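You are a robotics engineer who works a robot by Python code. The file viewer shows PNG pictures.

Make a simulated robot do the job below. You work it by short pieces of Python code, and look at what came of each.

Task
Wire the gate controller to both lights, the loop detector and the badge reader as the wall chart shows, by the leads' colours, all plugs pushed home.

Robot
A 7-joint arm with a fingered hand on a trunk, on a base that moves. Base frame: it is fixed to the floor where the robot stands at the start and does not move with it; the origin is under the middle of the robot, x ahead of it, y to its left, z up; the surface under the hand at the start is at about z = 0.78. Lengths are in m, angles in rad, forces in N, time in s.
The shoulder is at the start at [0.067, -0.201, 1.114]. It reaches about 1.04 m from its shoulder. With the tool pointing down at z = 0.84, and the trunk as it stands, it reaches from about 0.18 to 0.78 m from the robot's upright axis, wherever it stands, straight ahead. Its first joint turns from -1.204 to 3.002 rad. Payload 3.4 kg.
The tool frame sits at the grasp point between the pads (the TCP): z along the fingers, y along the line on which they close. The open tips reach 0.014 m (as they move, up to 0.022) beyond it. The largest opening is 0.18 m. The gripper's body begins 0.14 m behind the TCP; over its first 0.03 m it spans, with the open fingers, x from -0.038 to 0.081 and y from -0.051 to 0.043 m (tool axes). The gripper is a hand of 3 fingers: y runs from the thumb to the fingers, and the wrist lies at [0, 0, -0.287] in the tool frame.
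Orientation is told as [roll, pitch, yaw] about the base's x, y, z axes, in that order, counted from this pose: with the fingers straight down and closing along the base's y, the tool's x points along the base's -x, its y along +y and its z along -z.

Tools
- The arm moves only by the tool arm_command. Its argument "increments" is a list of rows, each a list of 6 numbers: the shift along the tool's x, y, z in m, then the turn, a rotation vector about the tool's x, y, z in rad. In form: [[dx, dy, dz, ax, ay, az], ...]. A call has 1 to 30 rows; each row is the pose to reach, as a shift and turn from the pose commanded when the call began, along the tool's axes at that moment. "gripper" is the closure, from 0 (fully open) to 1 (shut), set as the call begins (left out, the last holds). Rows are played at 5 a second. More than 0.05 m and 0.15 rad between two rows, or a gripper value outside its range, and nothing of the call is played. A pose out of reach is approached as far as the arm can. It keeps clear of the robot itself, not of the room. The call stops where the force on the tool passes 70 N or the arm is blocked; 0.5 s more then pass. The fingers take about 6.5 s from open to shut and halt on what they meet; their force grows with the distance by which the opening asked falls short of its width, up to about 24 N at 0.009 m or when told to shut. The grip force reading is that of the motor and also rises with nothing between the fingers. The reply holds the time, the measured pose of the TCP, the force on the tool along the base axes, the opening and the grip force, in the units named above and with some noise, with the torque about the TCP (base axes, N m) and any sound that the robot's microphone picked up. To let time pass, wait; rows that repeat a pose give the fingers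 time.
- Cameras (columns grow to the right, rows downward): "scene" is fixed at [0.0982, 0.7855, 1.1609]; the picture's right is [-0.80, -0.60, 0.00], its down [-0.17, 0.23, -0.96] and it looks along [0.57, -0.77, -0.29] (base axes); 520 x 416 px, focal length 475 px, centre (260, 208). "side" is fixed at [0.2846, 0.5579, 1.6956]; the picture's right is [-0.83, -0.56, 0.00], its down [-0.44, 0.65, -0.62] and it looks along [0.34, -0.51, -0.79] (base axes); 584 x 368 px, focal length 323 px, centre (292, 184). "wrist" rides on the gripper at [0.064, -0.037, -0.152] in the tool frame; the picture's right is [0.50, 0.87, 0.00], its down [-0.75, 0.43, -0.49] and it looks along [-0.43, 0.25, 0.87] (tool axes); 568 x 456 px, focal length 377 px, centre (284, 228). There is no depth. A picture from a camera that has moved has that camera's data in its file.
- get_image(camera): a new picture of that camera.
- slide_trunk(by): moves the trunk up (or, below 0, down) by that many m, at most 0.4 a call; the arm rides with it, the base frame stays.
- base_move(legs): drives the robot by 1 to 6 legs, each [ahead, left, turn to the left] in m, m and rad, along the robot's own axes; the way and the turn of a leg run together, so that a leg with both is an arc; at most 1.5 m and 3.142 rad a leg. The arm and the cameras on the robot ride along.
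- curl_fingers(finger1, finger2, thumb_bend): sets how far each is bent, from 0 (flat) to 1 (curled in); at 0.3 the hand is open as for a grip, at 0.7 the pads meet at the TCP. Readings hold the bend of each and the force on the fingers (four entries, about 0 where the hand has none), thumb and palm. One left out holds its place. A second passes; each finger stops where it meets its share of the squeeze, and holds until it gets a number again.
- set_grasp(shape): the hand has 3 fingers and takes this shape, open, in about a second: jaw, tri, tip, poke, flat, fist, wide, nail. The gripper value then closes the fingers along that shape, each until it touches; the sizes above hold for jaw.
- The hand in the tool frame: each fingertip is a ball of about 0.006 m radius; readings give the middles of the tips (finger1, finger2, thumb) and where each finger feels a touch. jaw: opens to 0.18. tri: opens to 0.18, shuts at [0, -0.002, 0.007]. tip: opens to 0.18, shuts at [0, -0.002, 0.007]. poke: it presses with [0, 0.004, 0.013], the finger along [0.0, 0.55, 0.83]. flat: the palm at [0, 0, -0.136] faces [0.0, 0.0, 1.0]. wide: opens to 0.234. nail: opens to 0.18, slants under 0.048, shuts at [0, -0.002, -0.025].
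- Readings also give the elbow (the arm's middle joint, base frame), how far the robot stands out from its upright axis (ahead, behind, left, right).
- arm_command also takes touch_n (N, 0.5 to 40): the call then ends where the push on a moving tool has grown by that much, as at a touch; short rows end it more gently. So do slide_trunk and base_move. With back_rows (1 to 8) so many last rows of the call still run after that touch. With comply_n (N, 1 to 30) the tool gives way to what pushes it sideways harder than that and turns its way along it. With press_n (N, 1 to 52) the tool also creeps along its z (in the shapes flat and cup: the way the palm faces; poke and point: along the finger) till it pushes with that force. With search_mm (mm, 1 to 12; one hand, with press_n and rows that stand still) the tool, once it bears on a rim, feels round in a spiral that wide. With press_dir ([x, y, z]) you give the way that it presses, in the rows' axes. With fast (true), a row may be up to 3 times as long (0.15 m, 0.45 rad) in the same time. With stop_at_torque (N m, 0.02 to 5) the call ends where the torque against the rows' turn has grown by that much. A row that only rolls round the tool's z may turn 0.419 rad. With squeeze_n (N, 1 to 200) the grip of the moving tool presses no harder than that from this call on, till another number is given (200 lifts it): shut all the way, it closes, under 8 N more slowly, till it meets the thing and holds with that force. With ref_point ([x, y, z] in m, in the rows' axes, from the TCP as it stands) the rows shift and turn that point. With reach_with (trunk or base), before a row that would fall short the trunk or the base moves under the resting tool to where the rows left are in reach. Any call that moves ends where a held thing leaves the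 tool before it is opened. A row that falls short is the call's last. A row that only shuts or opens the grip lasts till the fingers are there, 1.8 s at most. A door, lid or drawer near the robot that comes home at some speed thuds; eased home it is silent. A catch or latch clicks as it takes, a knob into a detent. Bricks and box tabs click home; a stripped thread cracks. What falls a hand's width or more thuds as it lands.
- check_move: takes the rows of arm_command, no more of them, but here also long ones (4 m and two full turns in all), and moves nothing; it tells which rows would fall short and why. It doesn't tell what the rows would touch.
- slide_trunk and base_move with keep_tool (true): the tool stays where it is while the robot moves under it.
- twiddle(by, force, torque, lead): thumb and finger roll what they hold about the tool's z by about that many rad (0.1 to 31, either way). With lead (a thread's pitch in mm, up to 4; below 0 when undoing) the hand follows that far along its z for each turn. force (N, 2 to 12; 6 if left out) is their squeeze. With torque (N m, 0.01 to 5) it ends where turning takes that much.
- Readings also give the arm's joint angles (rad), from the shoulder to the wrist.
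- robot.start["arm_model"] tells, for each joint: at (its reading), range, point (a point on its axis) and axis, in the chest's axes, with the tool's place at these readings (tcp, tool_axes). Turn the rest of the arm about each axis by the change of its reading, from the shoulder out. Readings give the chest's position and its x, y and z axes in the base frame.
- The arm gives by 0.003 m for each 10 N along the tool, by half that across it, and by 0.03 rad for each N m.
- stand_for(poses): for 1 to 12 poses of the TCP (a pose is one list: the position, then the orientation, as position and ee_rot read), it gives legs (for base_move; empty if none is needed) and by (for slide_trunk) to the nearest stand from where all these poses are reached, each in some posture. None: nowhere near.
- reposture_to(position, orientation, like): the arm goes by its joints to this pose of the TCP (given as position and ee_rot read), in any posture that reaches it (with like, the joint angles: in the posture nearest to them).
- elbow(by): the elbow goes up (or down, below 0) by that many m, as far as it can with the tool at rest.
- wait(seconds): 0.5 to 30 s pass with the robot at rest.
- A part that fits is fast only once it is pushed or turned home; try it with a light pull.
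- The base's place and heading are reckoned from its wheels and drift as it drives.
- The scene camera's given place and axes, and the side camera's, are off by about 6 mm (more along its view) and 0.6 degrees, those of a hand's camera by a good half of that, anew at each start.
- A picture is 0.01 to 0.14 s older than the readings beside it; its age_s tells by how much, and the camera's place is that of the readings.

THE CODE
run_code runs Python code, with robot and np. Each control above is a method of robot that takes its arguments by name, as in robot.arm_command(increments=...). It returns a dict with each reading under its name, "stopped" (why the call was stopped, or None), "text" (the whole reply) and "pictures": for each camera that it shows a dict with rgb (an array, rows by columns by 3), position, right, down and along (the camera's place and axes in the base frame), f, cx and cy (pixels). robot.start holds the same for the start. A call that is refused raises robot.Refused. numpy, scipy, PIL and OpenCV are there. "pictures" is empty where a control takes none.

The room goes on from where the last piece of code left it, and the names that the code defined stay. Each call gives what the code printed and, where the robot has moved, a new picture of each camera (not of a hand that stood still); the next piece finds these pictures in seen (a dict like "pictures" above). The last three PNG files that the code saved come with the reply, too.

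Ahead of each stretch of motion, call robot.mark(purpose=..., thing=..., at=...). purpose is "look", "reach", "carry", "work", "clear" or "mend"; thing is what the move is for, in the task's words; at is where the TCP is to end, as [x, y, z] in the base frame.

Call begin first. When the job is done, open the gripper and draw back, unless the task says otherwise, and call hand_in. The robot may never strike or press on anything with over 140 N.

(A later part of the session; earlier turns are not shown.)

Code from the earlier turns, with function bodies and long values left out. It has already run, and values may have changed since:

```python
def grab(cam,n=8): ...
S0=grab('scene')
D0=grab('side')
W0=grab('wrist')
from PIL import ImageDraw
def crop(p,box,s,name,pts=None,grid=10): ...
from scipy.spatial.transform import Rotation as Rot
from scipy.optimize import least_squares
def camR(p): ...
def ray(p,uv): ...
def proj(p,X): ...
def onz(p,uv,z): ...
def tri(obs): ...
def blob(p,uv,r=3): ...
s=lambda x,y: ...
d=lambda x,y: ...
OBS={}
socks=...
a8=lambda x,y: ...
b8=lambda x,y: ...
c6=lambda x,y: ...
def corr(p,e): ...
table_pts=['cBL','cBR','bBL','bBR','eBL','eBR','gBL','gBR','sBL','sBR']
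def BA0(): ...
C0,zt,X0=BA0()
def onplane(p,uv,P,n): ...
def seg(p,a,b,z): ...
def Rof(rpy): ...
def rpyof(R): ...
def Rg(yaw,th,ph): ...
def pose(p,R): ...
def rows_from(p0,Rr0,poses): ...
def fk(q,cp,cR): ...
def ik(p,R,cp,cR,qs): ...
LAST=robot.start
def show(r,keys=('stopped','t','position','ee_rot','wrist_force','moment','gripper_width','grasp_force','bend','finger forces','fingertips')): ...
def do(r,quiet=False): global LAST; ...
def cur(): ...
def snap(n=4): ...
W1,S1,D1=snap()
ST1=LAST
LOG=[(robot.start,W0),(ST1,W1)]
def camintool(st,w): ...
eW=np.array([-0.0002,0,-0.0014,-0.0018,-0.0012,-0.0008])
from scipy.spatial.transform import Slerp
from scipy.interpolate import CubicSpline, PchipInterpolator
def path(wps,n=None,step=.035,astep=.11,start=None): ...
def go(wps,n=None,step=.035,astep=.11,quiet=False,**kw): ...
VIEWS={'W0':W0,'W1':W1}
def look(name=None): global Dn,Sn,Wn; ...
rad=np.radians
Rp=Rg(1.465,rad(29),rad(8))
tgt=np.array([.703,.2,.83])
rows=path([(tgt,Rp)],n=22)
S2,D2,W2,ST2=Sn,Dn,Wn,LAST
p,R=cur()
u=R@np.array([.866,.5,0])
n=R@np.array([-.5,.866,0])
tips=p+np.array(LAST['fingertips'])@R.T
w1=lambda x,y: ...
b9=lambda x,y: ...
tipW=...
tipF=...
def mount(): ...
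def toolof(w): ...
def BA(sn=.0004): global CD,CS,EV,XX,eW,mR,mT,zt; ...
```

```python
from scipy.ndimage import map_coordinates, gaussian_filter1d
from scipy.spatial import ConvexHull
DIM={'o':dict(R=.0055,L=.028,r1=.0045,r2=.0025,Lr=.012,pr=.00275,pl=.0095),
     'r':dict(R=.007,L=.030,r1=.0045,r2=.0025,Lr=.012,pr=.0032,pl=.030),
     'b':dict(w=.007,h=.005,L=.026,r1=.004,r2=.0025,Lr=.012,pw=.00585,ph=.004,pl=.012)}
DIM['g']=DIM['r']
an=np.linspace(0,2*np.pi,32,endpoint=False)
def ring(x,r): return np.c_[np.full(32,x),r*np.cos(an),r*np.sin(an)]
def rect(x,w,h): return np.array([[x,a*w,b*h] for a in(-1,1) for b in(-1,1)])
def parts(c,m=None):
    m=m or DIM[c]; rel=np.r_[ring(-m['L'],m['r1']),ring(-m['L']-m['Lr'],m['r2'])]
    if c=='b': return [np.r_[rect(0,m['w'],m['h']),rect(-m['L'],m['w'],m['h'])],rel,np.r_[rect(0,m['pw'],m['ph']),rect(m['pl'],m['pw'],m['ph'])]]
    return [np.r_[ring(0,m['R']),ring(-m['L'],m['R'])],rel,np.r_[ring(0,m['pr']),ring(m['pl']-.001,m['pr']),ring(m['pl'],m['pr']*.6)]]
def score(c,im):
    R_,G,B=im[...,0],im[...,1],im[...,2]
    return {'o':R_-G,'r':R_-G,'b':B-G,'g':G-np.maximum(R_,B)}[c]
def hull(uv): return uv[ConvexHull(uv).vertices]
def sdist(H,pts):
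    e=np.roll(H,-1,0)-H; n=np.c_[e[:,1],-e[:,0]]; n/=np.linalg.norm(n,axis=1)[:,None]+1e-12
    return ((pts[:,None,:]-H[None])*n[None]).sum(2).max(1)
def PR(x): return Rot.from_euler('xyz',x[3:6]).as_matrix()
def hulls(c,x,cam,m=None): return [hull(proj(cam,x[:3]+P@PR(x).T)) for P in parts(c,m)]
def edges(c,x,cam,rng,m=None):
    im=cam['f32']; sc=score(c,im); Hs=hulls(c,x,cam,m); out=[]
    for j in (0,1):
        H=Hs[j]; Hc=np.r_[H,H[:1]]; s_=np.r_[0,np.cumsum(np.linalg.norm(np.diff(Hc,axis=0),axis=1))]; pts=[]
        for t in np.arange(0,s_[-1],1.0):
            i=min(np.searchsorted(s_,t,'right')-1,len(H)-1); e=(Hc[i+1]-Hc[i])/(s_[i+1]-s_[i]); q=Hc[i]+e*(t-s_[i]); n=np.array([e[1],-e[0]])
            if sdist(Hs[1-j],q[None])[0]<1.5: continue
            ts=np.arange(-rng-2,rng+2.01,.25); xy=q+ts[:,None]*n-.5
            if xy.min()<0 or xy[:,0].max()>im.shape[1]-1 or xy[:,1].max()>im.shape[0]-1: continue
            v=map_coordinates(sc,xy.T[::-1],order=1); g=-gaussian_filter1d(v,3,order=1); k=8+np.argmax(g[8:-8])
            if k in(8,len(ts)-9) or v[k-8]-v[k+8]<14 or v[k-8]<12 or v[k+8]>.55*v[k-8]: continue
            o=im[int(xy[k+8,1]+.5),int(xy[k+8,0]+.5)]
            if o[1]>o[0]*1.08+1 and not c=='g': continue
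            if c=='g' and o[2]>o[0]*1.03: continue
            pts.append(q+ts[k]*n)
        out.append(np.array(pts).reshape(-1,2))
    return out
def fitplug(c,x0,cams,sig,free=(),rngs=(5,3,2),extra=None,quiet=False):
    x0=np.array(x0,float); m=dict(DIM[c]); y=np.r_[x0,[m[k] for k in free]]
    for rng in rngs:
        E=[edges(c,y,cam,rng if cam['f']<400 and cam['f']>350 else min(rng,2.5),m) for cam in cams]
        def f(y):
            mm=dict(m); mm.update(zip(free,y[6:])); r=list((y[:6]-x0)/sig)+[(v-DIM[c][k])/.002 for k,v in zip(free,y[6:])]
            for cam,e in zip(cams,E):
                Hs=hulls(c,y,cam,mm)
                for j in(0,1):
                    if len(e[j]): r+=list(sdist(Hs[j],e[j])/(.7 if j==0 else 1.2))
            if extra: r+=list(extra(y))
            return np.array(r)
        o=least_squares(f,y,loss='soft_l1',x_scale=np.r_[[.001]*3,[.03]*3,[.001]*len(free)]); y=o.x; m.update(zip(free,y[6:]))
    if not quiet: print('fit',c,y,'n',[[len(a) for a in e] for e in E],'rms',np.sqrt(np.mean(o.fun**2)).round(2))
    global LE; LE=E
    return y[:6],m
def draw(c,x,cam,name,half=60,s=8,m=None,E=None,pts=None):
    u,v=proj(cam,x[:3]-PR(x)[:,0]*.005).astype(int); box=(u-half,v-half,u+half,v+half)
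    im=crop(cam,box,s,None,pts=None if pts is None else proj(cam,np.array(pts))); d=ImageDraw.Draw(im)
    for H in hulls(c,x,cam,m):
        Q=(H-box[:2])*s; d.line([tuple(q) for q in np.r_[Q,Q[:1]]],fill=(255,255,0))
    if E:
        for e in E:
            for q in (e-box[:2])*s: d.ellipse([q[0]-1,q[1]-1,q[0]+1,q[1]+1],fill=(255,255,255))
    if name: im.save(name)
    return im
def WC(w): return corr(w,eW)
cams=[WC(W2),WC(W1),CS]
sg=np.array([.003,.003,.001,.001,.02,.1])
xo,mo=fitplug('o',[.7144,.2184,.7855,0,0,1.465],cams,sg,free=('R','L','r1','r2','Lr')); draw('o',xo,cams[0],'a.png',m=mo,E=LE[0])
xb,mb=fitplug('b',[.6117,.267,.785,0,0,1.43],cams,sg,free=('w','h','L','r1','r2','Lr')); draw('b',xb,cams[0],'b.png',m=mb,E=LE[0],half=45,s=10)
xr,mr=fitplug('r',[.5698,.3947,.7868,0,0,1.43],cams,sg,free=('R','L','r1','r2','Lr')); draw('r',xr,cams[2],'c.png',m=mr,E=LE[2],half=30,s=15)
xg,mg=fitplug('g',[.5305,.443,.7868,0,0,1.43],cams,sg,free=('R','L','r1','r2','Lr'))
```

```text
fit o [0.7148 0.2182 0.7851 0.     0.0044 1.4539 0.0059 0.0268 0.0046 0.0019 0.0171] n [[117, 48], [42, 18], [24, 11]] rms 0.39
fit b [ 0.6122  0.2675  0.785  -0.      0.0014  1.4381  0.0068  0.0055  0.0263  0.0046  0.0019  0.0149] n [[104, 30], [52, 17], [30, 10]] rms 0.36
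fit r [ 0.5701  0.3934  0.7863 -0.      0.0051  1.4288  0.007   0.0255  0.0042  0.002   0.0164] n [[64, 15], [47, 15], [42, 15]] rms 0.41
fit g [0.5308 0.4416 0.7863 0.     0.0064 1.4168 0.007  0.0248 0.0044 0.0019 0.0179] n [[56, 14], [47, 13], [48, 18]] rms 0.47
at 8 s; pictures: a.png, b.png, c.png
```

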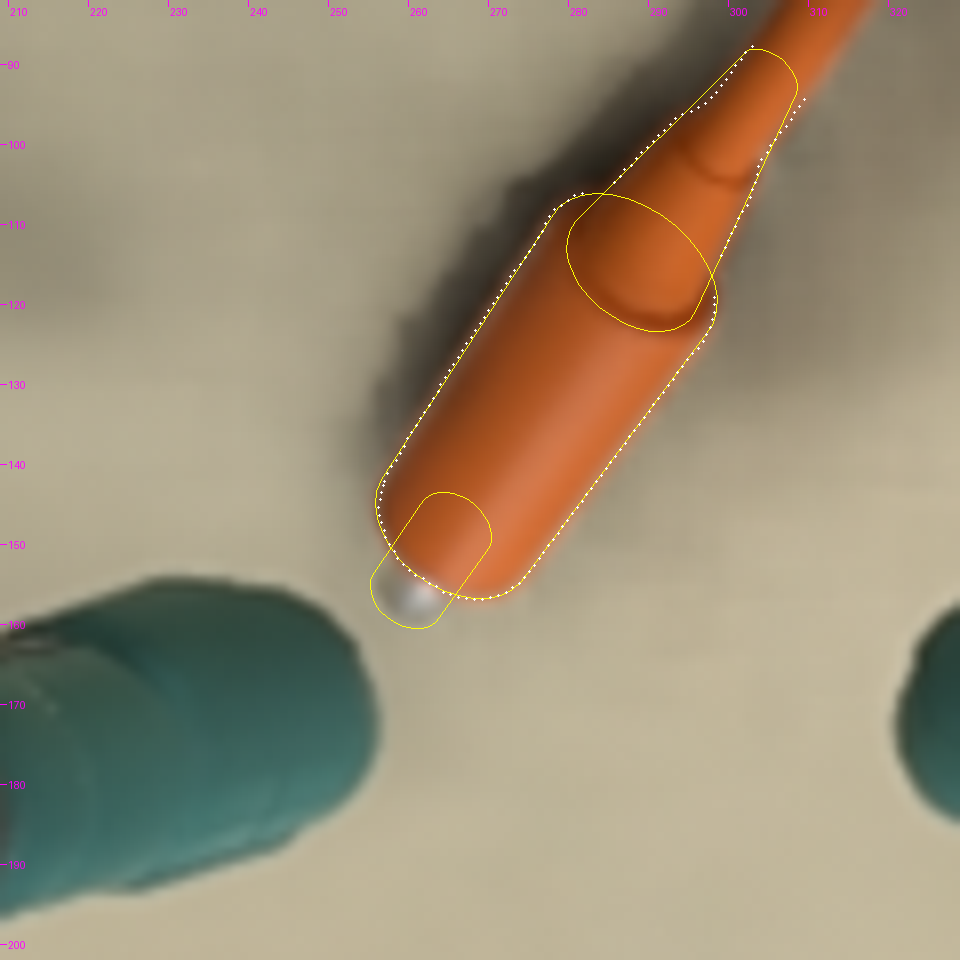

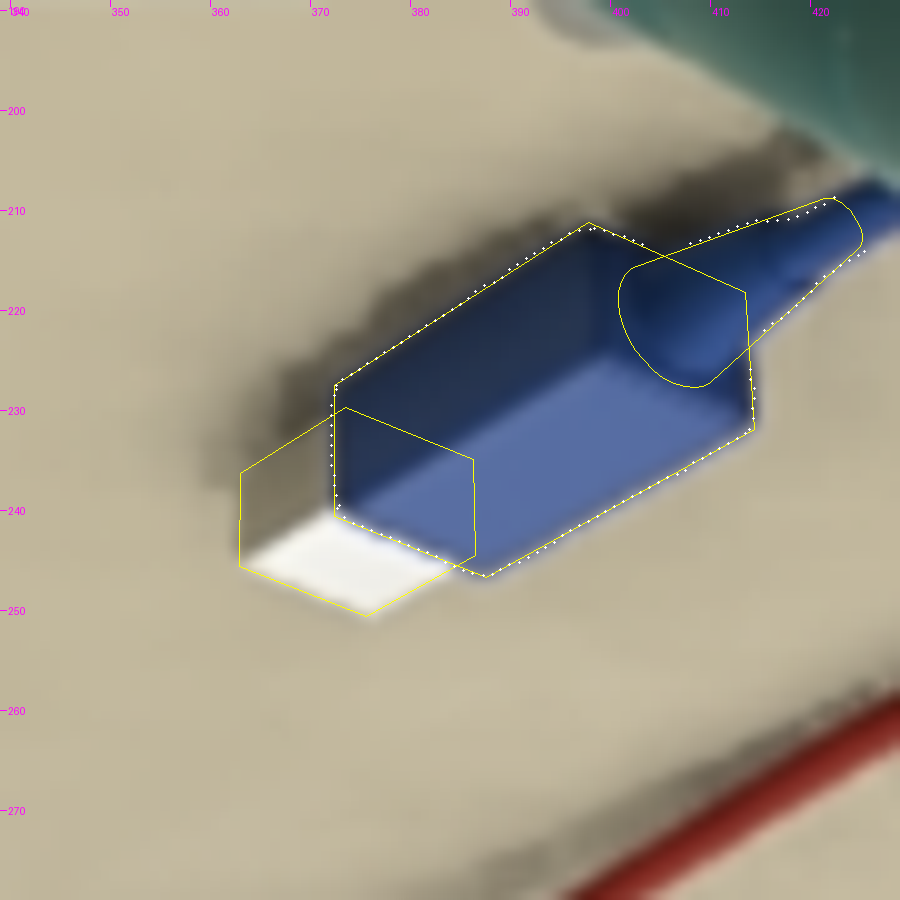

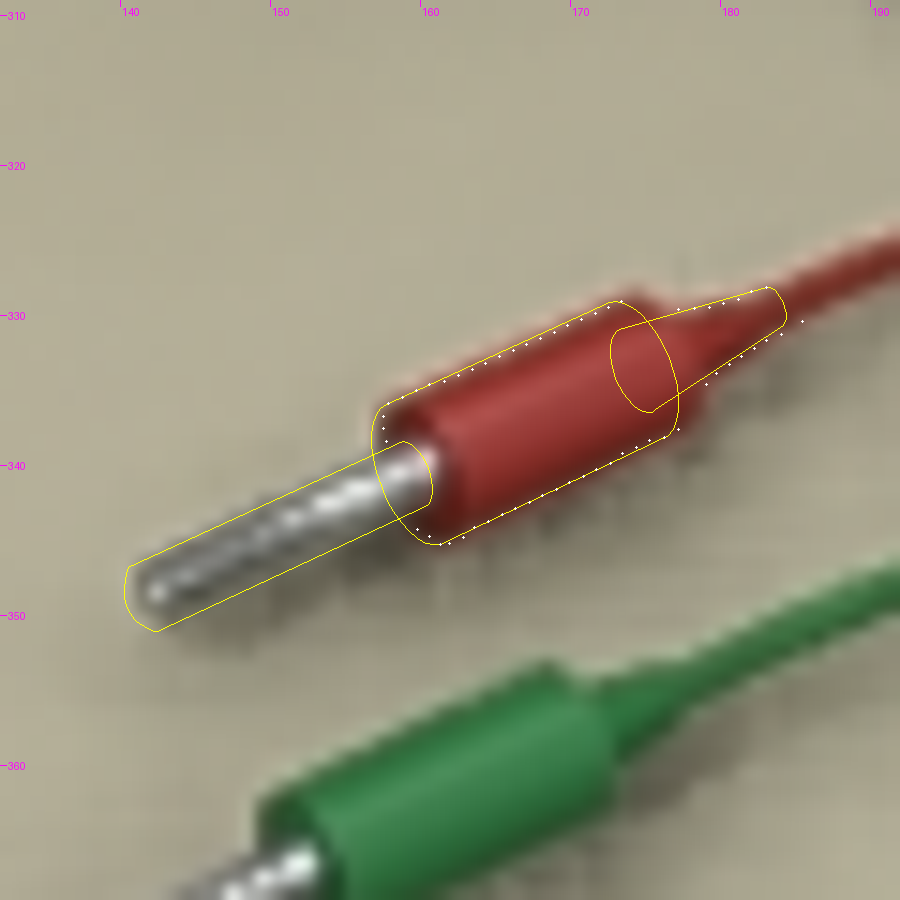

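```python
DIM['o'].update(R=.0059,L=.0268,r1=.0044,r2=.0026,Lr=.012,pl=.009)
DIM['r'].update(R=.0072,L=.0268,r1=.0044,r2=.0026,Lr=.012,pl=.030)
DIM['b'].update(w=.0068,h=.0055,L=.0266,r1=.0044,r2=.0026,Lr=.012)
ZT=.7794; RB=.0063
from scipy.optimize import minimize
UD=np.array([[.866,.5,0],[-.866,.5,0],[0,-1,0]]); ez=np.array([0,0,1.])
def finger(i,r): # tip, distal joint, knuckle, base
    return np.array([UD[i]*r+ez*.0075,UD[i]*(r+.0245)-ez*.0205,UD[i]*(.062+(r-.0243)*.55)-ez*.069,UD[i]*.032-ez*.139])
def design(c,lens=0,frac=.42,clr=.002,rear=.0245):
    Rp_=DIM[c].get('R',.0068); hc=DIM[c].get('R',.0055)
    def geo(v):
        R=Rg(*v[3:6]); F=[finger(i,v[6+i]/1000)@R.T+v[:3]/1000 for i in range(3)]; T=np.array([f[0] for f in F])
        if c=='b':
            C=T.copy(); C[:,1]=np.sign(T[:,1])*Rp_; C[:,2]=np.minimum(T[:,2],hc); N=C-T; dist=np.linalg.norm(N,axis=1); N/=dist[:,None]
        else:
            N=-T*[0,1,1]; dd=np.linalg.norm(N,axis=1); N/=dd[:,None]; dist=dd-Rp_; C=T+N*dist[:,None]
        return R,F,T,C,N,dist
    def ang(v):
        R,F,T,C,N,dist=geo(v); t=(C[2,0]-C[0,0])/(C[1,0]-C[0,0]); d=C[0]+t*(C[1]-C[0])-C[2]; d/=np.linalg.norm(d)
        return np.degrees(np.arccos(np.clip([-N[0]@d,-N[1]@d,N[2]@d],-1,1))),t
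    def ineq(v):
        R,F,T,C,N,dist=geo(v); g=list((T[:,2]+hc-RB-.0002))+[np.linalg.norm(T[0]-T[1])-.0135,T[0,0]+rear]
        for f in F:
            g+=[f[1,2]+hc-.011]
            for q,rr in [(f[0],RB),(f[1],.008),((f[1]+f[2])/2,.007),(f[2],.009),(f[3],.015)]: g.append(-q[0]-rr-clr-(lens if q[2]>.075 else lens*.6 if q[2]>.05 else 0))
        return np.r_[np.array(g)*1000,(ang(v)[1]-frac)*10,v[9]-ang(v)[0]]
    o=minimize(lambda v:v[9],np.r_[-22,7,10,-.1,.55,.14,8,8,20,40],constraints=[dict(type='eq',fun=lambda v:(geo(v)[5]-RB)*1000),dict(type='ineq',fun=ineq)],method='SLSQP',options=dict(maxiter=300))
    v=o.x;print(c,lens,o.success,'tcp',v[:3].round(1),'yaw,th,ph',np.degrees(v[3:6]).round(1),'r',v[6:9].round(1),'fric',ang(v),'\n',(geo(v)[2]*1000).round(1).tolist()); return v
for fr in (.3,.45):
    for c,l in [('o',0),('b',0),('r',0),('r',.016)]: design(c,l,fr)
```

```text
o 0 True tcp [-19.6   5.8  10.6] yaw,th,ph [ 9.3 31.1 10.3] r [10.4  4.9 20.3] fric (array([12.7765, 18.4145, 18.4145]), np.float64(0.9999999999999638)) 
 [[-24.5, 12.2, 0.6], [-12.7, 10.1, 6.8], [-12.7, -12.2, 0.6]]
b 0 True tcp [-18.2   9.2  12. ] yaw,th,ph [15.8 27.4 -0. ] r [11.   4.1 24.1] fric (array([6.8843, 6.8843, 6.8843]), np.float64(1.3396925412952916)) 
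 [[-24.5, 13.1, 1.0], [-12.4, 12.9, 7.0], [-8.3, -13.1, 5.4]]
r 0 True tcp [-19.9   6.9  10.4] yaw,th,ph [ 9.  31.4 12. ] r [10.   5.3 23.1] fric (array([14.1069, 14.1069, 14.1069]), np.float64(0.999999999998189)) 
 [[-24.5, 13.5, 0.7], [-12.7, 11.5, 7.0], [-12.7, -13.5, -0.7]]
r 0.016 True tcp [-20.9   6.6  10.4] yaw,th,ph [ 8.6 36.5 12.7] r [10.1  5.3 22.9] fric (array([16.2942, 16.2942, 16.2942]), np.float64(1.0000000009490744)) 
 [[-24.5, 13.5, 0.5], [-13.3, 11.1, 7.7], [-13.3, -13.5, -0.5]]
o 0 True tcp [-19.6   5.8  10.6] yaw,th,ph [ 9.3 31.1 10.3] r [10.4  4.9 20.3] fric (array([12.7765, 18.4145, 18.4145]), np.float64(0.9999999922030969)) 
 [[-24.5, 12.2, 0.6], [-12.7, 10.1, 6.8], [-12.7, -12.2, 0.6]]
b 0 True tcp [-18.2   9.2  12. ] yaw,th,ph [15.8 27.4 -0. ] r [11.   4.1 24.1] fric (array([6.8843, 6.8843, 6.8843]), np.float64(1.3396925412952916)) 
 [[-24.5, 13.1, 1.0], [-12.4, 12.9, 7.0], [-8.3, -13.1, 5.4]]
r 0 True tcp [-19.9   7.2  10.2] yaw,th,ph [ 9.  31.2 10.4] r [10.   5.3 23.1] fric (array([14.1069, 14.1069, 14.1069]), np.float64(0.9999999986789047)) 
 [[-24.5, 13.5, 0.3], [-12.7, 11.7, 6.7], [-12.7, -13.5, -0.3]]
r 0.016 True tcp [-20.9   6.5  10.4] yaw,th,ph [ 8.6 36.5 13. ] r [10.1  5.3 22.9] fric (array([16.2942, 16.2942, 16.2942]), np.float64(0.9999999961668239)) 
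 [[-24.5, 13.5, 0.6], [-13.3, 11.0, 7.8], [-13.3, -13.5, -0.6]]
at 8 s; pictures: none, as the robot has not moved
```

```python
import inspect
def design(c,lens=0,frac=.55,clr=.002,rear=.0245,sep=.0135):
    Rp_=DIM[c].get('R',.0068); hc=DIM[c].get('R',.0055)
    def geo(v):
        R=Rg(*v[3:6]); F=[finger(i,v[6+i]/1000)@R.T+v[:3]/1000 for i in range(3)]; T=np.array([f[0] for f in F])
        if c=='b':
            C=T.copy(); C[:,1]=np.sign(T[:,1])*Rp_; C[:,2]=np.minimum(T[:,2],hc); N=C-T; dist=np.linalg.norm(N,axis=1); N/=dist[:,None]
        else:
            N=-T*[0,1,1]; dd=np.linalg.norm(N,axis=1); N/=dd[:,None]; dist=dd-Rp_; C=T+N*dist[:,None]
        return R,F,T,C,N,dist
    def ang(v):
        R,F,T,C,N,dist=geo(v); t=(C[2,0]-C[0,0])/(C[1,0]-C[0,0]); d=C[0]+t*(C[1]-C[0])-C[2]; d/=np.linalg.norm(d)
        return np.degrees(np.arccos(np.clip([-N[0]@d,-N[1]@d,N[2]@d],-1,1))),t
    def ineq(v):
        R,F,T,C,N,dist=geo(v); g=list((T[:,2]+hc-RB-.0002))+[np.linalg.norm(T[0]-T[1])-sep,T[0,0]+rear]
        g.append((R@finger(2,v[8]/1000+.006)[0])[2]+v[2]/1000+hc-RB-.0002)
        for f in F:
            g+=[f[1,2]+hc-.011]
            for q,rr in [(f[0],RB),(f[1],.008),((f[1]+f[2])/2,.007),(f[2],.009),(f[3],.015)]: g.append(-q[0]-rr-clr-(lens if q[2]>.075 else lens*.6 if q[2]>.05 else 0))
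        return np.r_[np.array(g)*1000,v[9]-ang(v)[0]]
    o=minimize(lambda v:v[9],np.r_[-22,7,10,-.1,.55,.14,8,8,20,40],constraints=[dict(type='eq',fun=lambda v:np.r_[(geo(v)[5]-RB)*1000,(ang(v)[1]-frac)*10]),dict(type='ineq',fun=ineq)],method='SLSQP',options=dict(maxiter=300))
    v=o.x;print(c,lens,o.success,'tcp',v[:3].round(1),'yaw,th,ph',np.degrees(v[3:6]).round(1),'r',v[6:9].round(1),'fric',ang(v),'\n',(geo(v)[2]*1000).round(1).tolist()); return v
GR={}
for c,l in [('o',0),('b',0),('r',0),('r',.016)]: GR[c,l]=design(c,l,.55)
```

```text
o 0 True tcp [-21.9   6.2  10.4] yaw,th,ph [-1.1 32.2  8. ] r [ 9.1  6.4 19.3] fric (array([ 4.5339, 30.5454, 14.1198]), np.float64(0.55)) 
 [[-24.5, 12.2, 0.6], [-13.2, 9.6, 7.5], [-18.3, -12.1, 1.4]]
b 0 True tcp [-22.6   8.2  10.4] yaw,th,ph [ 1.2 31.9  6.4] r [ 7.8  7.8 22.2] fric (array([ 7.5834, 16.7052,  7.5834]), np.float64(0.5499999994420424)) 
 [[-24.5, 13.1, 1.0], [-13.0, 12.5, 8.1], [-18.2, -13.1, 1.7]]
r 0 True tcp [-22.2   8.    9. ] yaw,th,ph [ 0.1 32.1  6.8] r [ 8.5  7.1 22.5] fric (array([ 9.8513, 21.0712,  6.9353]), np.float64(0.5499999999999988)) 
 [[-24.5, 13.5, -0.7], [-13.1, 11.9, 6.3], [-18.2, -13.5, 0.0]]
r 0.016 True tcp [-22.9   7.8   9.1] yaw,th,ph [-0.2 36.2  7.7] r [ 8.7  6.9 22.3] fric (array([10.5933, 23.9523,  8.0803]), np.float64(0.5500000000000095)) 
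 [[-24.5, 13.5, -0.7], [-13.6, 11.5, 7.1], [-18.5, -13.5, 0.1]]
at 8 s; pictures: none, as the robot has not moved
```

```python
robot.mark(purpose='reach',thing='orange lead, left plug',at=[.706,.197,.796])
do(robot.curl_fingers(finger1=.689,finger2=.698,thumb_bend=.605)); look('W3')
p,R=toolof(Wn); print(p,rpyof(R))
tips=p+np.array(LAST['fingertips'])@R.T
crop(Wn,(180,70,380,290),5,'a.png',pts=proj(WC(Wn),tips))
rs=np.linalg.norm(np.array(LAST['fingertips'])[:,:2],axis=1);print(rs)
crop(Sn,(130,130,300,300),6,'b.png',pts=proj(CS,p+np.vstack([finger(i,rs[i]) for i in range(3)])@R.T))
```

```text
t: 8.5 | position: [0.702, 0.1993, 0.8298] | ee_rot: [0.159, -0.501, 1.389] | wrist_force: [-0.1, 0.8, -0.4] | mean force: [-0.19, -0.06, 0.29] | moment: [0.01, -0.02, -0.02] | gripper_width: 0.0212 | grasp_force: 0.0 | bend: [0.68, 0.69, 0.6] | finger forces: [0.0, 0.0, 0.1, 0.0, 0.1, 0.0] | fingertips: [[0.0104, 0.0059, 0.008], [-0.008, 0.004, 0.0077], [0.0002, -0.0288, 0.0083]] | elbow: [0.422, -0.1551, 1.0463]
cam in tool [ 0.0627 -0.0376 -0.1517] [-0.464  -0.2681  1.0252]
[0.7027 0.2003 0.83  ] [ 0.1596 -0.4997  1.3874]
[0.012  0.0089 0.0288]
at 9 s; pictures: scene, wrist, side, a.png, b.png
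```

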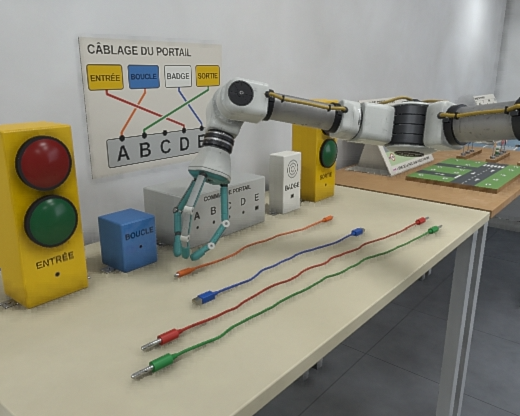

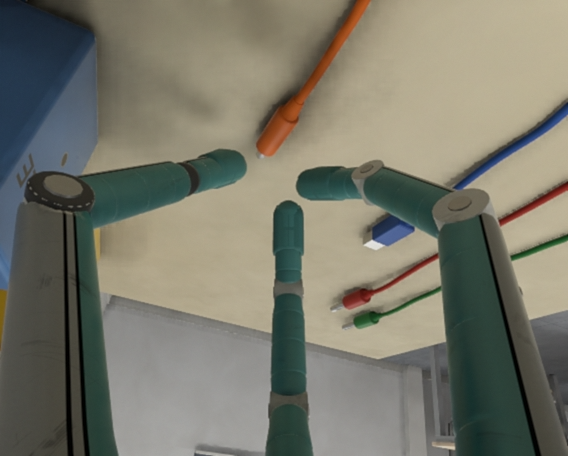

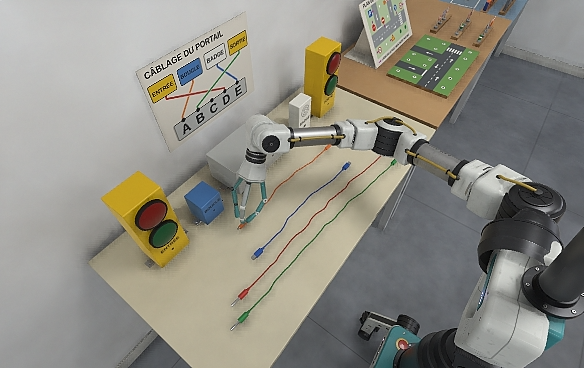

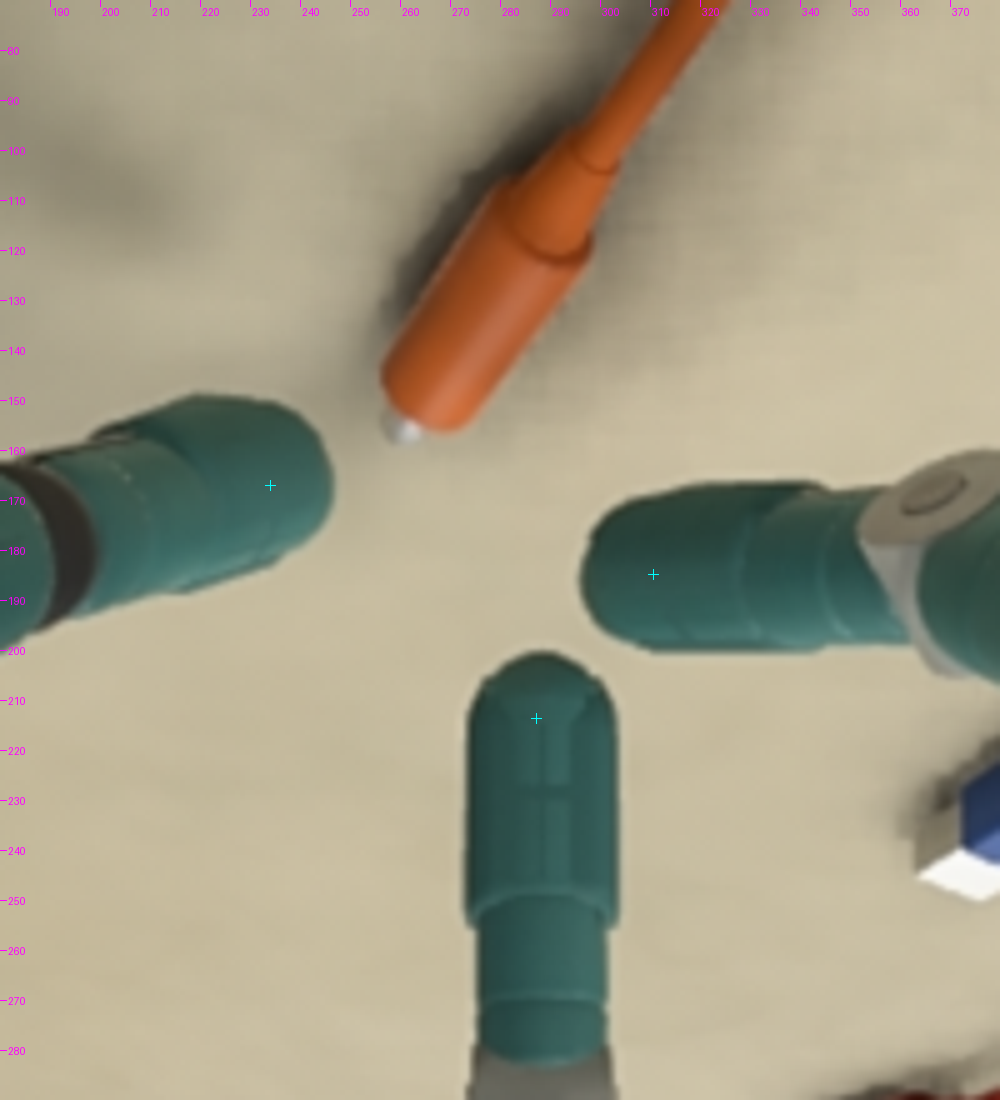

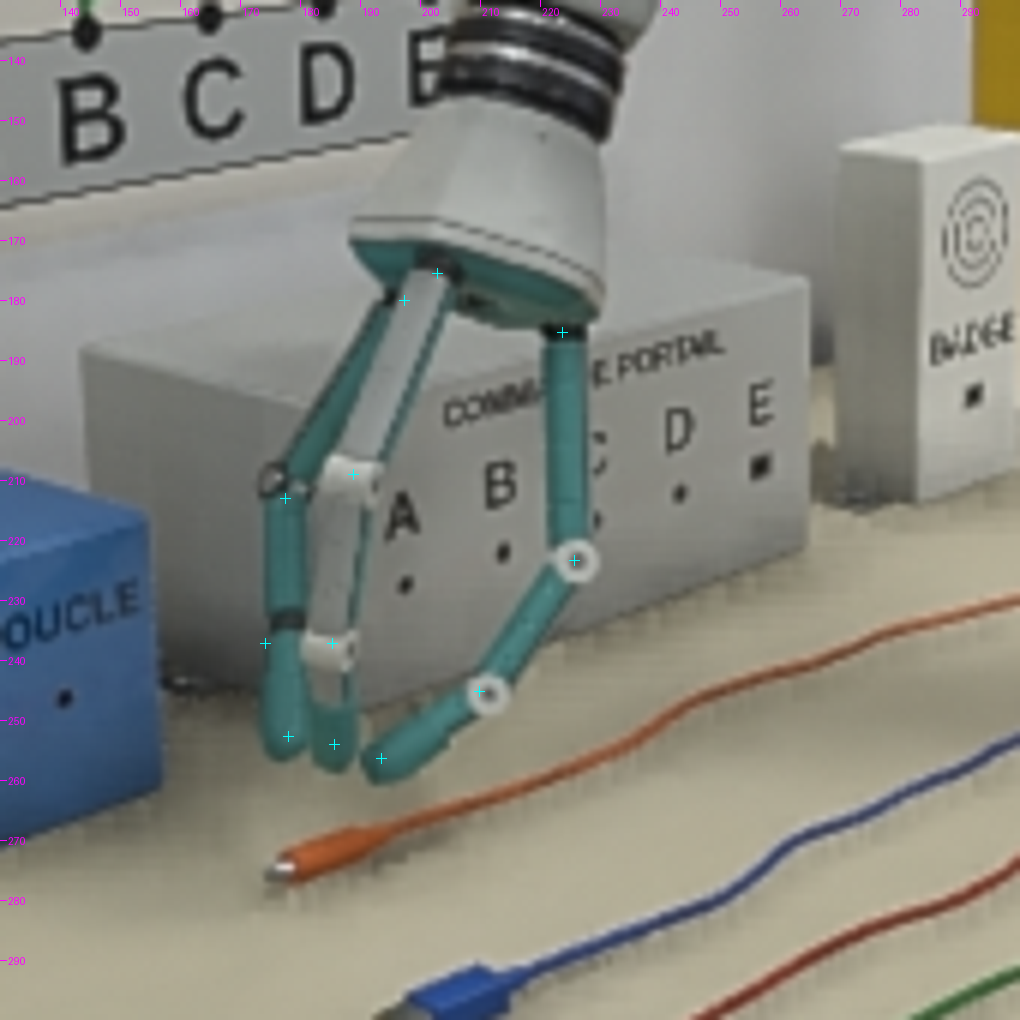

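```python
do(robot.curl_fingers(finger1=.703,finger2=.711))
def cur():
    return toolof(robot.get_image(camera='wrist')['pictures']['wrist'])
def grasp_pose(x,v,side=.001,dz=0):
    Rz=Rot.from_euler('z',x[5]).as_matrix(); return x[:3]+Rz@(v[:3]/1000+[0,side,dz]),Rz@Rg(*v[3:6])
def tipsW():
    p,R=cur(); return p+np.array(LAST['fingertips'])@R.T
pg,Rgp=grasp_pose(xo,GR['o',0],side=.0015)
print(pg)
go([(pg+[0,0,.018],Rgp),(pg+[0,0,.003],Rgp)],n=6,squeeze_n=12); look()
print('tips in plug',(tipsW()-xo[:3])@PR(xo)*1000, cur()[0])
x1,_=fitplug('o',xo,[WC(Wn)],np.array([.003,.003,.003,.001,.02,.1])); draw('o',x1,WC(Wn),'a.png',E=LE[0],pts=tipsW())
```

```text
t: 9.4 | position: [0.702, 0.1993, 0.8297] | ee_rot: [0.159, -0.501, 1.389] | wrist_force: [0.9, -0.6, 0.5] | mean force: [0.36, 0.04, 0.05] | moment: [-0.04, 0.01, 0.04] | gripper_width: 0.0188 | grasp_force: 0.0 | bend: [0.69, 0.71, 0.6] | finger forces: [0.0, 0.1, 0.0, 0.1, 0.0, 0.0] | fingertips: [[0.0069, 0.0042, 0.0074], [-0.0038, 0.0027, 0.0063], [0.0002, -0.0288, 0.0083]] | elbow: [0.4214, -0.1566, 1.0433]
[0.7047 0.1973 0.7955]
t: 11.1 | position: [0.7051, 0.195, 0.8] | ee_rot: [0.165, -0.553, 1.347] | wrist_force: [1.0, 0.2, 0.6] | moment: [-0.01, 0.0, 0.02] | gripper_width: 0.0188 | grasp_force: 0.0 | bend: [0.69, 0.71, 0.6] | finger forces: [0.0, 0.1, 0.0, 0.0, 0.0, 0.1] | fingertips: [[0.0069, 0.0042, 0.0074], [-0.0038, 0.0027, 0.0063], [0.0002, -0.0288, 0.0083]] | elbow: [0.4142, -0.1708, 1.024] | joints allow a turn about the tool's z of: [5.236, -0.873]
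cam in tool [ 0.0648 -0.0363 -0.1511] [-0.4679 -0.268   1.0228]
tips in plug [[-26.3452  13.9926   4.8353]
 [-17.9393  11.4238  11.2142]
 [-20.7615 -19.1739   2.9641]] [0.7036 0.1948 0.7993]
fit o [0.714  0.2174 0.7854 0.     0.0145 1.4594] n [[115, 24]] rms 0.39
at 11 s; pictures: scene, wrist, side, a.png
```

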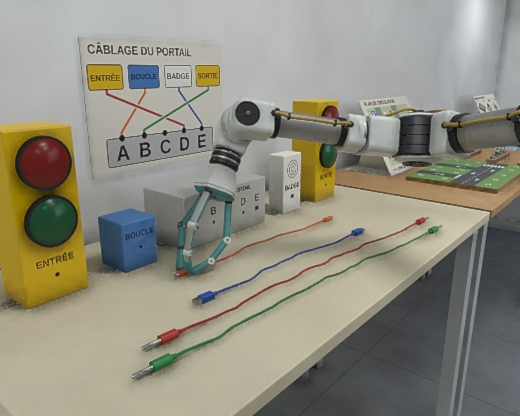

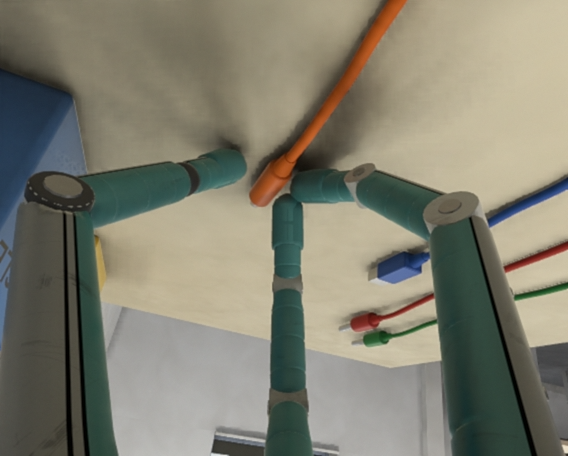

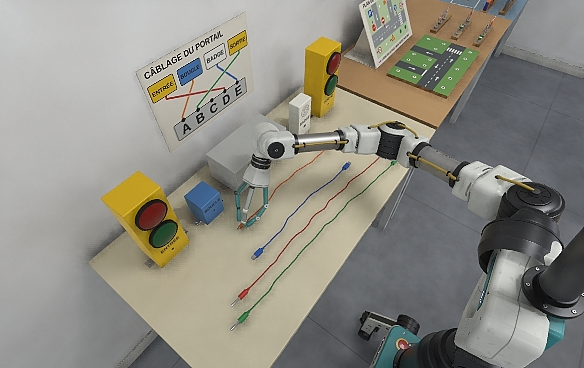

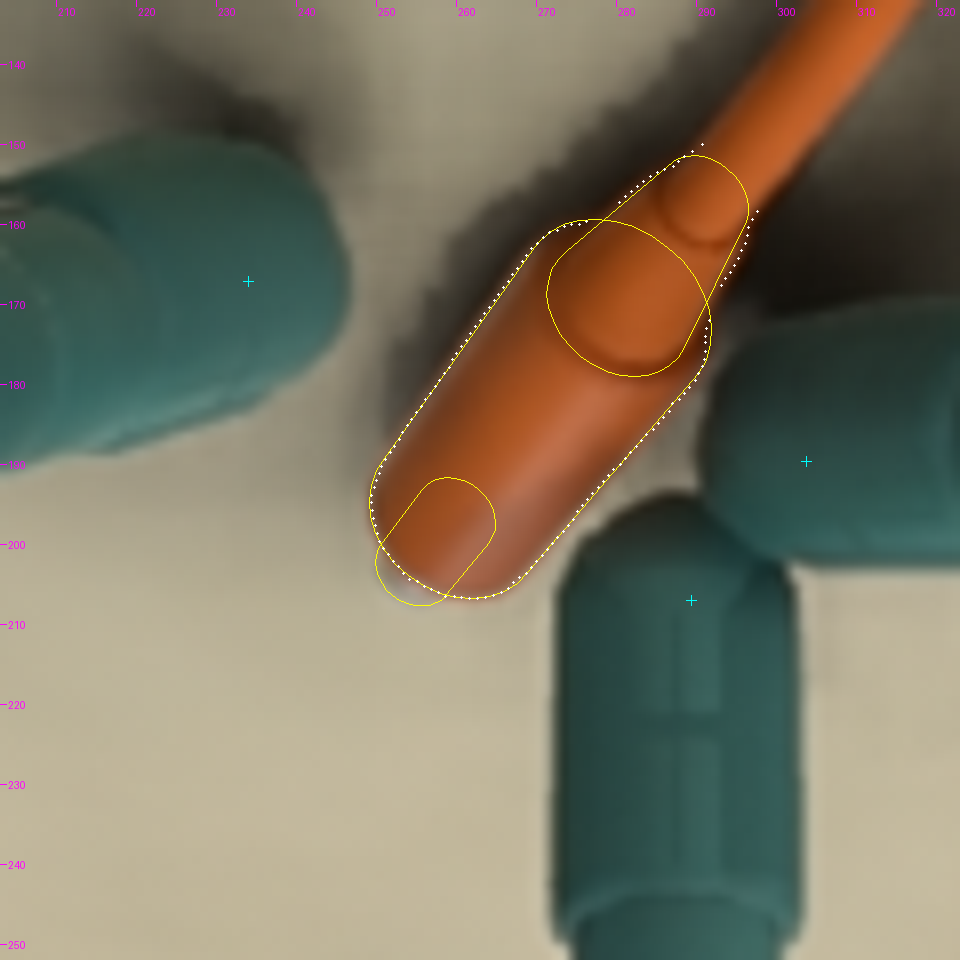

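```python
p,R=cur(); d=PR(x1)[:,0]*.002+[0,0,-.0035]
go([(p+d,R)],n=2,touch_n=2.5)
print('tips in plug',(tipsW()-x1[:3])@PR(x1)*1000, cur()[0])
do(robot.curl_fingers(thumb_bend=.70)); look()
x2,_=fitplug('o',x1,[WC(Wn)],np.array([.003,.003,.003,.001,.1,.1])); draw('o',x2,WC(Wn),'a.png',E=LE[0],pts=tipsW())
print('tips in plug',(tipsW()-x2[:3])@PR(x2)*1000, cur()[0])
def SC(s_): 
    q=dict(CS); q['rgb']=s_['rgb'];q['f32']=s_['f32']; return q
def DC(s_): 
    q=dict(CD); q['rgb']=s_['rgb'];q['f32']=s_['f32']; return q
draw('o',x2,SC(Sn),'b.png',half=30,s=15,pts=tipsW())
```

```text
t: 12.4 | position: [0.7035, 0.1964, 0.7982] | ee_rot: [0.163, -0.553, 1.347] | wrist_force: [-0.8, -0.8, 2.0] | moment: [-0.02, -0.04, -0.01] | gripper_width: 0.0186 | grasp_force: 1.2 | bend: [0.69, 0.71, 0.61] | finger forces: [0.1, 0.1, 0.0, 0.0, 1.8, 0.0] | fingertips: [[0.0069, 0.0042, 0.0074], [-0.0038, 0.0027, 0.0063], [0.0002, -0.0288, 0.0083]] | touch: [-, -, [0.0036, -0.0309, 0.0153]] | elbow: [0.4116, -0.1666, 1.0242] | joints allow a turn about the tool's z of: [5.236, -0.873] | stopped in row 2: the force on the tool changed by as much as was asked; the commanded pose now lies on the row's line, as far along as the tool got
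tips in plug [[-23.6895  13.3406   3.7561]
 [-15.3635  10.742   10.2272]
 [-18.2594 -19.8584   2.0126]] [0.7039 0.1965 0.7987]
t: 13.8 | position: [0.7037, 0.1966, 0.7984] | ee_rot: [0.163, -0.553, 1.347] | wrist_force: [1.0, -0.7, 2.4] | mean force: [0.88, -0.37, 2.27] | moment: [0.02, -0.07, -0.05] | gripper_width: 0.0078 | grasp_force: 1.3 | bend: [0.69, 0.71, 0.67] | finger forces: [0.0, 0.0, 0.1, 0.0, 2.8, 0.0] | fingertips: [[0.0069, 0.0042, 0.0074], [-0.0038, 0.0027, 0.0063], [0.0003, -0.019, 0.0104]] | touch: [-, -, [0.0028, -0.0177, 0.0152]] | elbow: [0.4148, -0.1678, 1.0238]
cam in tool [ 0.0635 -0.038  -0.152 ] [-0.4686 -0.268   1.021 ]
fit o [ 0.7107  0.2214  0.7836  0.     -0.0246  1.4805] n [[68, 25]] rms 0.82
tips in plug [[-26.5753   9.9676   6.7575]
 [-18.0614   7.1946  12.9035]
 [-20.4611 -13.4332   4.345 ]] [0.7041 0.1968 0.7989]
at 14 s; pictures: scene, wrist, side, a.png, b.png
```

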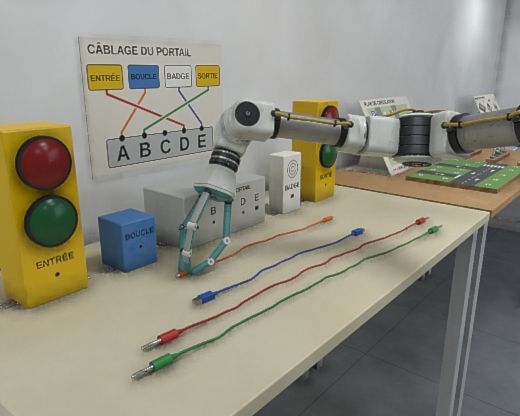

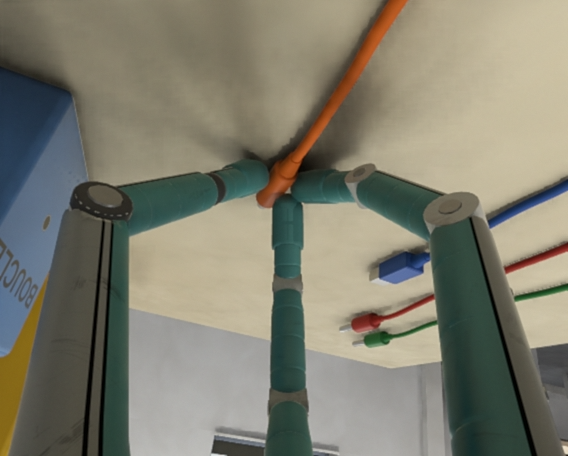

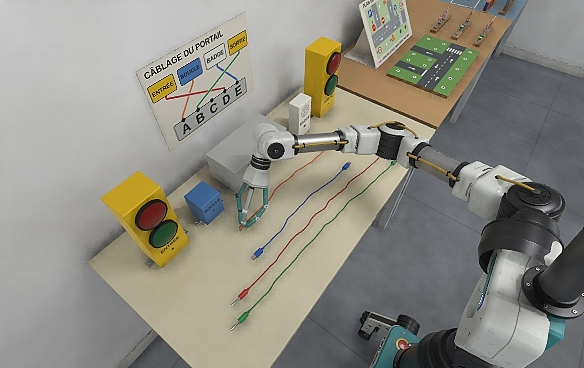

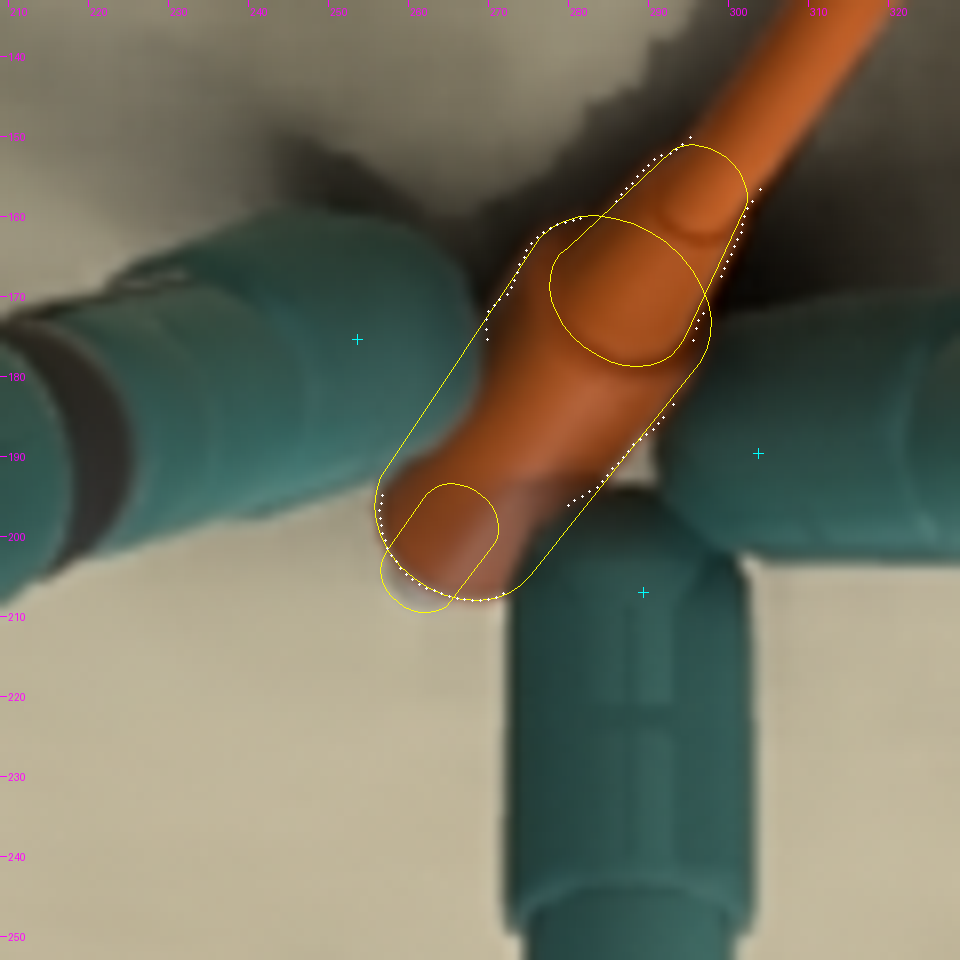

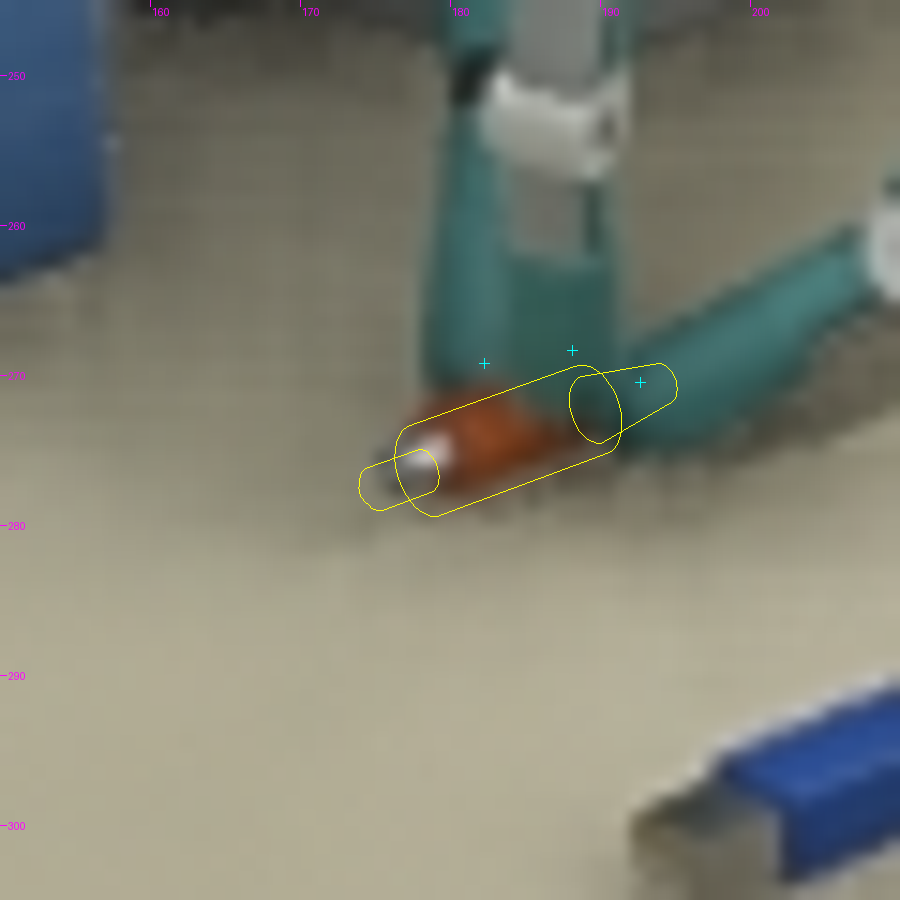

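```python
TD=np.array([[.5,-.866,0],[.5,.866,0],[1,0,0]])
def low(i,tip,R): return min((R@(tip+.0021*UD[i]+s_*.0034*TD[i]+.007*ez))[2] for s_ in(-1,1))
def design2(c,T,th,rear=.0245,thumb_open=.027,tc=.0008,verbose=True):
    # T: fingertips (tool); returns tcp(mm),yaw,th,ph in the lying plug's frame
    Rp_=DIM[c].get('R',.0068); hc=DIM[c].get('R',.0055); T=np.array(T)
    def dist(P): return np.hypot(P[1],P[2])-Rp_ if c!='b' else np.hypot(abs(P[1])-Rp_,max(0,P[2]-hc))
    def f(v):
        R=Rg(v[3],th,v[4]); P=T@R.T+v[:3]; t3=R@[0,-v[5],.008]+v[:3]
        return np.array([dist(P[0])-.006,dist(P[1])-.006,dist(t3)-.006,P[0,0]+rear,low(0,T[0],R)+v[2]+hc,low(2,np.array([0,-thumb_open,.0083]),R)+v[2]+hc-tc])*1000
    v=least_squares(f,[-.022,.007,.01,0,.08,.02],x_scale=[.001]*3+[.05,.05,.001]).x
    R=Rg(v[3],th,v[4]); P=np.r_[T[:2],[[0,-v[5],.008]]]@R.T+v[:3]
    if verbose: print(c,'tcp',(v[:3]*1000).round(1),'yaw,th,ph',np.degrees([v[3],th,v[4]]).round(1),'r3',v[5].round(4),(P*1000).round(1).tolist(),'elev',np.degrees(np.arctan2(P[:,2],abs(P[:,1]))).round(0))
    return np.r_[v[:3]*1000,v[3],th,v[4]]
for t in (32,27,24): design2('o',LAST['fingertips'],rad(t),thumb_open=.025)
for t in (32,27,24): design2('o',[[.0056,.0033,.007],[-.0056,.0033,.007],[0,0,0]],rad(t),thumb_open=.025)
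x2,_=fitplug('o',x1+[-.002,0,0,0,0,0],[WC(Wn),SC(Sn)],np.array([.003,.003,.0003,.001,.02,.1]))
```

```text
o tcp [-23.4   6.6  11.6] yaw,th,ph [-9.8 32.   4.2] r3 0.018 [[-24.5, 11.7, 2.0], [-16.5, 8.3, 8.5], [-22.2, -11.4, 3.5]] elev [10. 46. 17.]
o tcp [-22.2   6.8  11.5] yaw,th,ph [-5.8 27.   3.1] r3 0.0183 [[-24.5, 11.7, 2.0], [-15.7, 9.0, 7.8], [-20.4, -11.4, 3.4]] elev [10. 41. 17.]
o tcp [-21.5   6.9  11.4] yaw,th,ph [-3.7 24.   2.4] r3 0.0185 [[-24.5, 11.7, 2.0], [-15.3, 9.4, 7.3], [-19.4, -11.4, 3.3]] elev [10. 38. 16.]
o tcp [-24.5   7.9  10.7] yaw,th,ph [-16.   32.    2.3] r3 0.0193 [[-24.5, 11.7, 2.0], [-15.4, 8.9, 7.9], [-25.6, -11.5, 3.2]] elev [10. 42. 16.]
o tcp [-23.4   7.9  10.7] yaw,th,ph [-11.8  27.    1.3] r3 0.0193 [[-24.5, 11.7, 2.0], [-14.8, 9.6, 7.1], [-23.8, -11.5, 3.1]] elev [10. 36. 15.]
o tcp [-22.8   8.   10.6] yaw,th,ph [-9.7 24.   0.7] r3 0.0193 [[-24.5, 11.7, 1.9], [-14.4, 10.0, 6.5], [-22.9, -11.5, 3.0]] elev [ 9. 33. 15.]
fit o [ 0.711   0.2188  0.7851  0.     -0.0002  1.4904] n [[64, 24], [13, 0]] rms 0.65
at 14 s; pictures: none, as the robot has not moved
```

```python
robot.mark(purpose='mend',thing='orange lead, left plug',at=[.703,.197,.797])
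do(robot.curl_fingers(thumb_bend=.625))
v=design2('o',LAST['fingertips'],rad(26),thumb_open=.024,tc=.0005,rear=.024)
x2[2]=.7854
pg,Rgp=grasp_pose(x2,v,side=.0006,dz=-.0006)
go([(pg,Rgp)],n=3,touch_n=3); look()
x3,_=fitplug('o',x2,[WC(Wn),SC(Sn)],np.array([.003,.003,.0003,.001,.02,.1])); draw('o',x3,WC(Wn),'a.png',E=LE[0],pts=tipsW())
print('tips in plug',(tipsW()-x3[:3])@PR(x3)*1000, cur()[0],pg,rpyof(cur()[1]),rpyof(Rgp))
```

```text
t: 15.3 | position: [0.7052, 0.1975, 0.8007] | ee_rot: [0.16, -0.555, 1.348] | wrist_force: [0.2, -0.8, 5.0] | mean force: [-0.12, -0.29, 2.85] | moment: [-0.02, -0.1, -0.01] | gripper_width: 0.0186 | grasp_force: 2.4 | bend: [0.69, 0.71, 0.63] | finger forces: [0.0, 0.0, 0.1, 0.0, 4.4, 0.1] | fingertips: [[0.0069, 0.0042, 0.0074], [-0.0038, 0.0027, 0.0063], [-0.0006, -0.0286, 0.0105]] | touch: [-, -, [0.004, -0.0321, 0.0178]] | elbow: [0.4152, -0.1721, 1.0221]
o tcp [-21.4   6.7  11.4] yaw,th,ph [-4.6 26.   3.6] r3 0.0185 [[-24.0, 11.7, 2.0], [-15.0, 9.1, 7.6], [-19.4, -11.5, 3.1]] elev [10. 40. 15.]
t: 16.6 | position: [0.7042, 0.1976, 0.7995] | ee_rot: [0.094, -0.491, 1.374] | wrist_force: [-0.5, 0.1, 0.4] | moment: [-0.02, -0.04, 0.01] | gripper_width: 0.0183 | grasp_force: 0.3 | bend: [0.69, 0.71, 0.62] | finger forces: [0.0, 0.0, 0.1, 0.0, 0.5, 0.0] | fingertips: [[0.0069, 0.0042, 0.0074], [-0.0038, 0.0027, 0.0063], [-0.0002, -0.0293, 0.0085]] | touch: [-, -, [0.0038, -0.031, 0.0161]] | elbow: [0.4167, -0.1684, 1.0296] | joints allow a turn about the tool's z of: [5.061, -0.873] | stopped in row 3: the force on the tool changed by as much as was asked; the commanded pose now lies on the row's line, as far along as the tool got
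cam in tool [ 0.0643 -0.0363 -0.1516] [-0.4661 -0.2707  1.0239]
fit o [ 0.712   0.2188  0.7855  0.     -0.0166  1.4845] n [[102, 30], [12, 0]] rms 0.5
tips in plug [[-23.9126  11.9555   5.0231]
 [-15.077    9.367   10.7835]
 [-19.4078 -22.0057   4.5544]] [0.7034 0.1977 0.7995] [0.702  0.1981 0.7962] [ 0.0947 -0.4932  1.3727] [ 0.0691 -0.4528  1.3797]
at 17 s; pictures: scene, wrist, side, a.png
```

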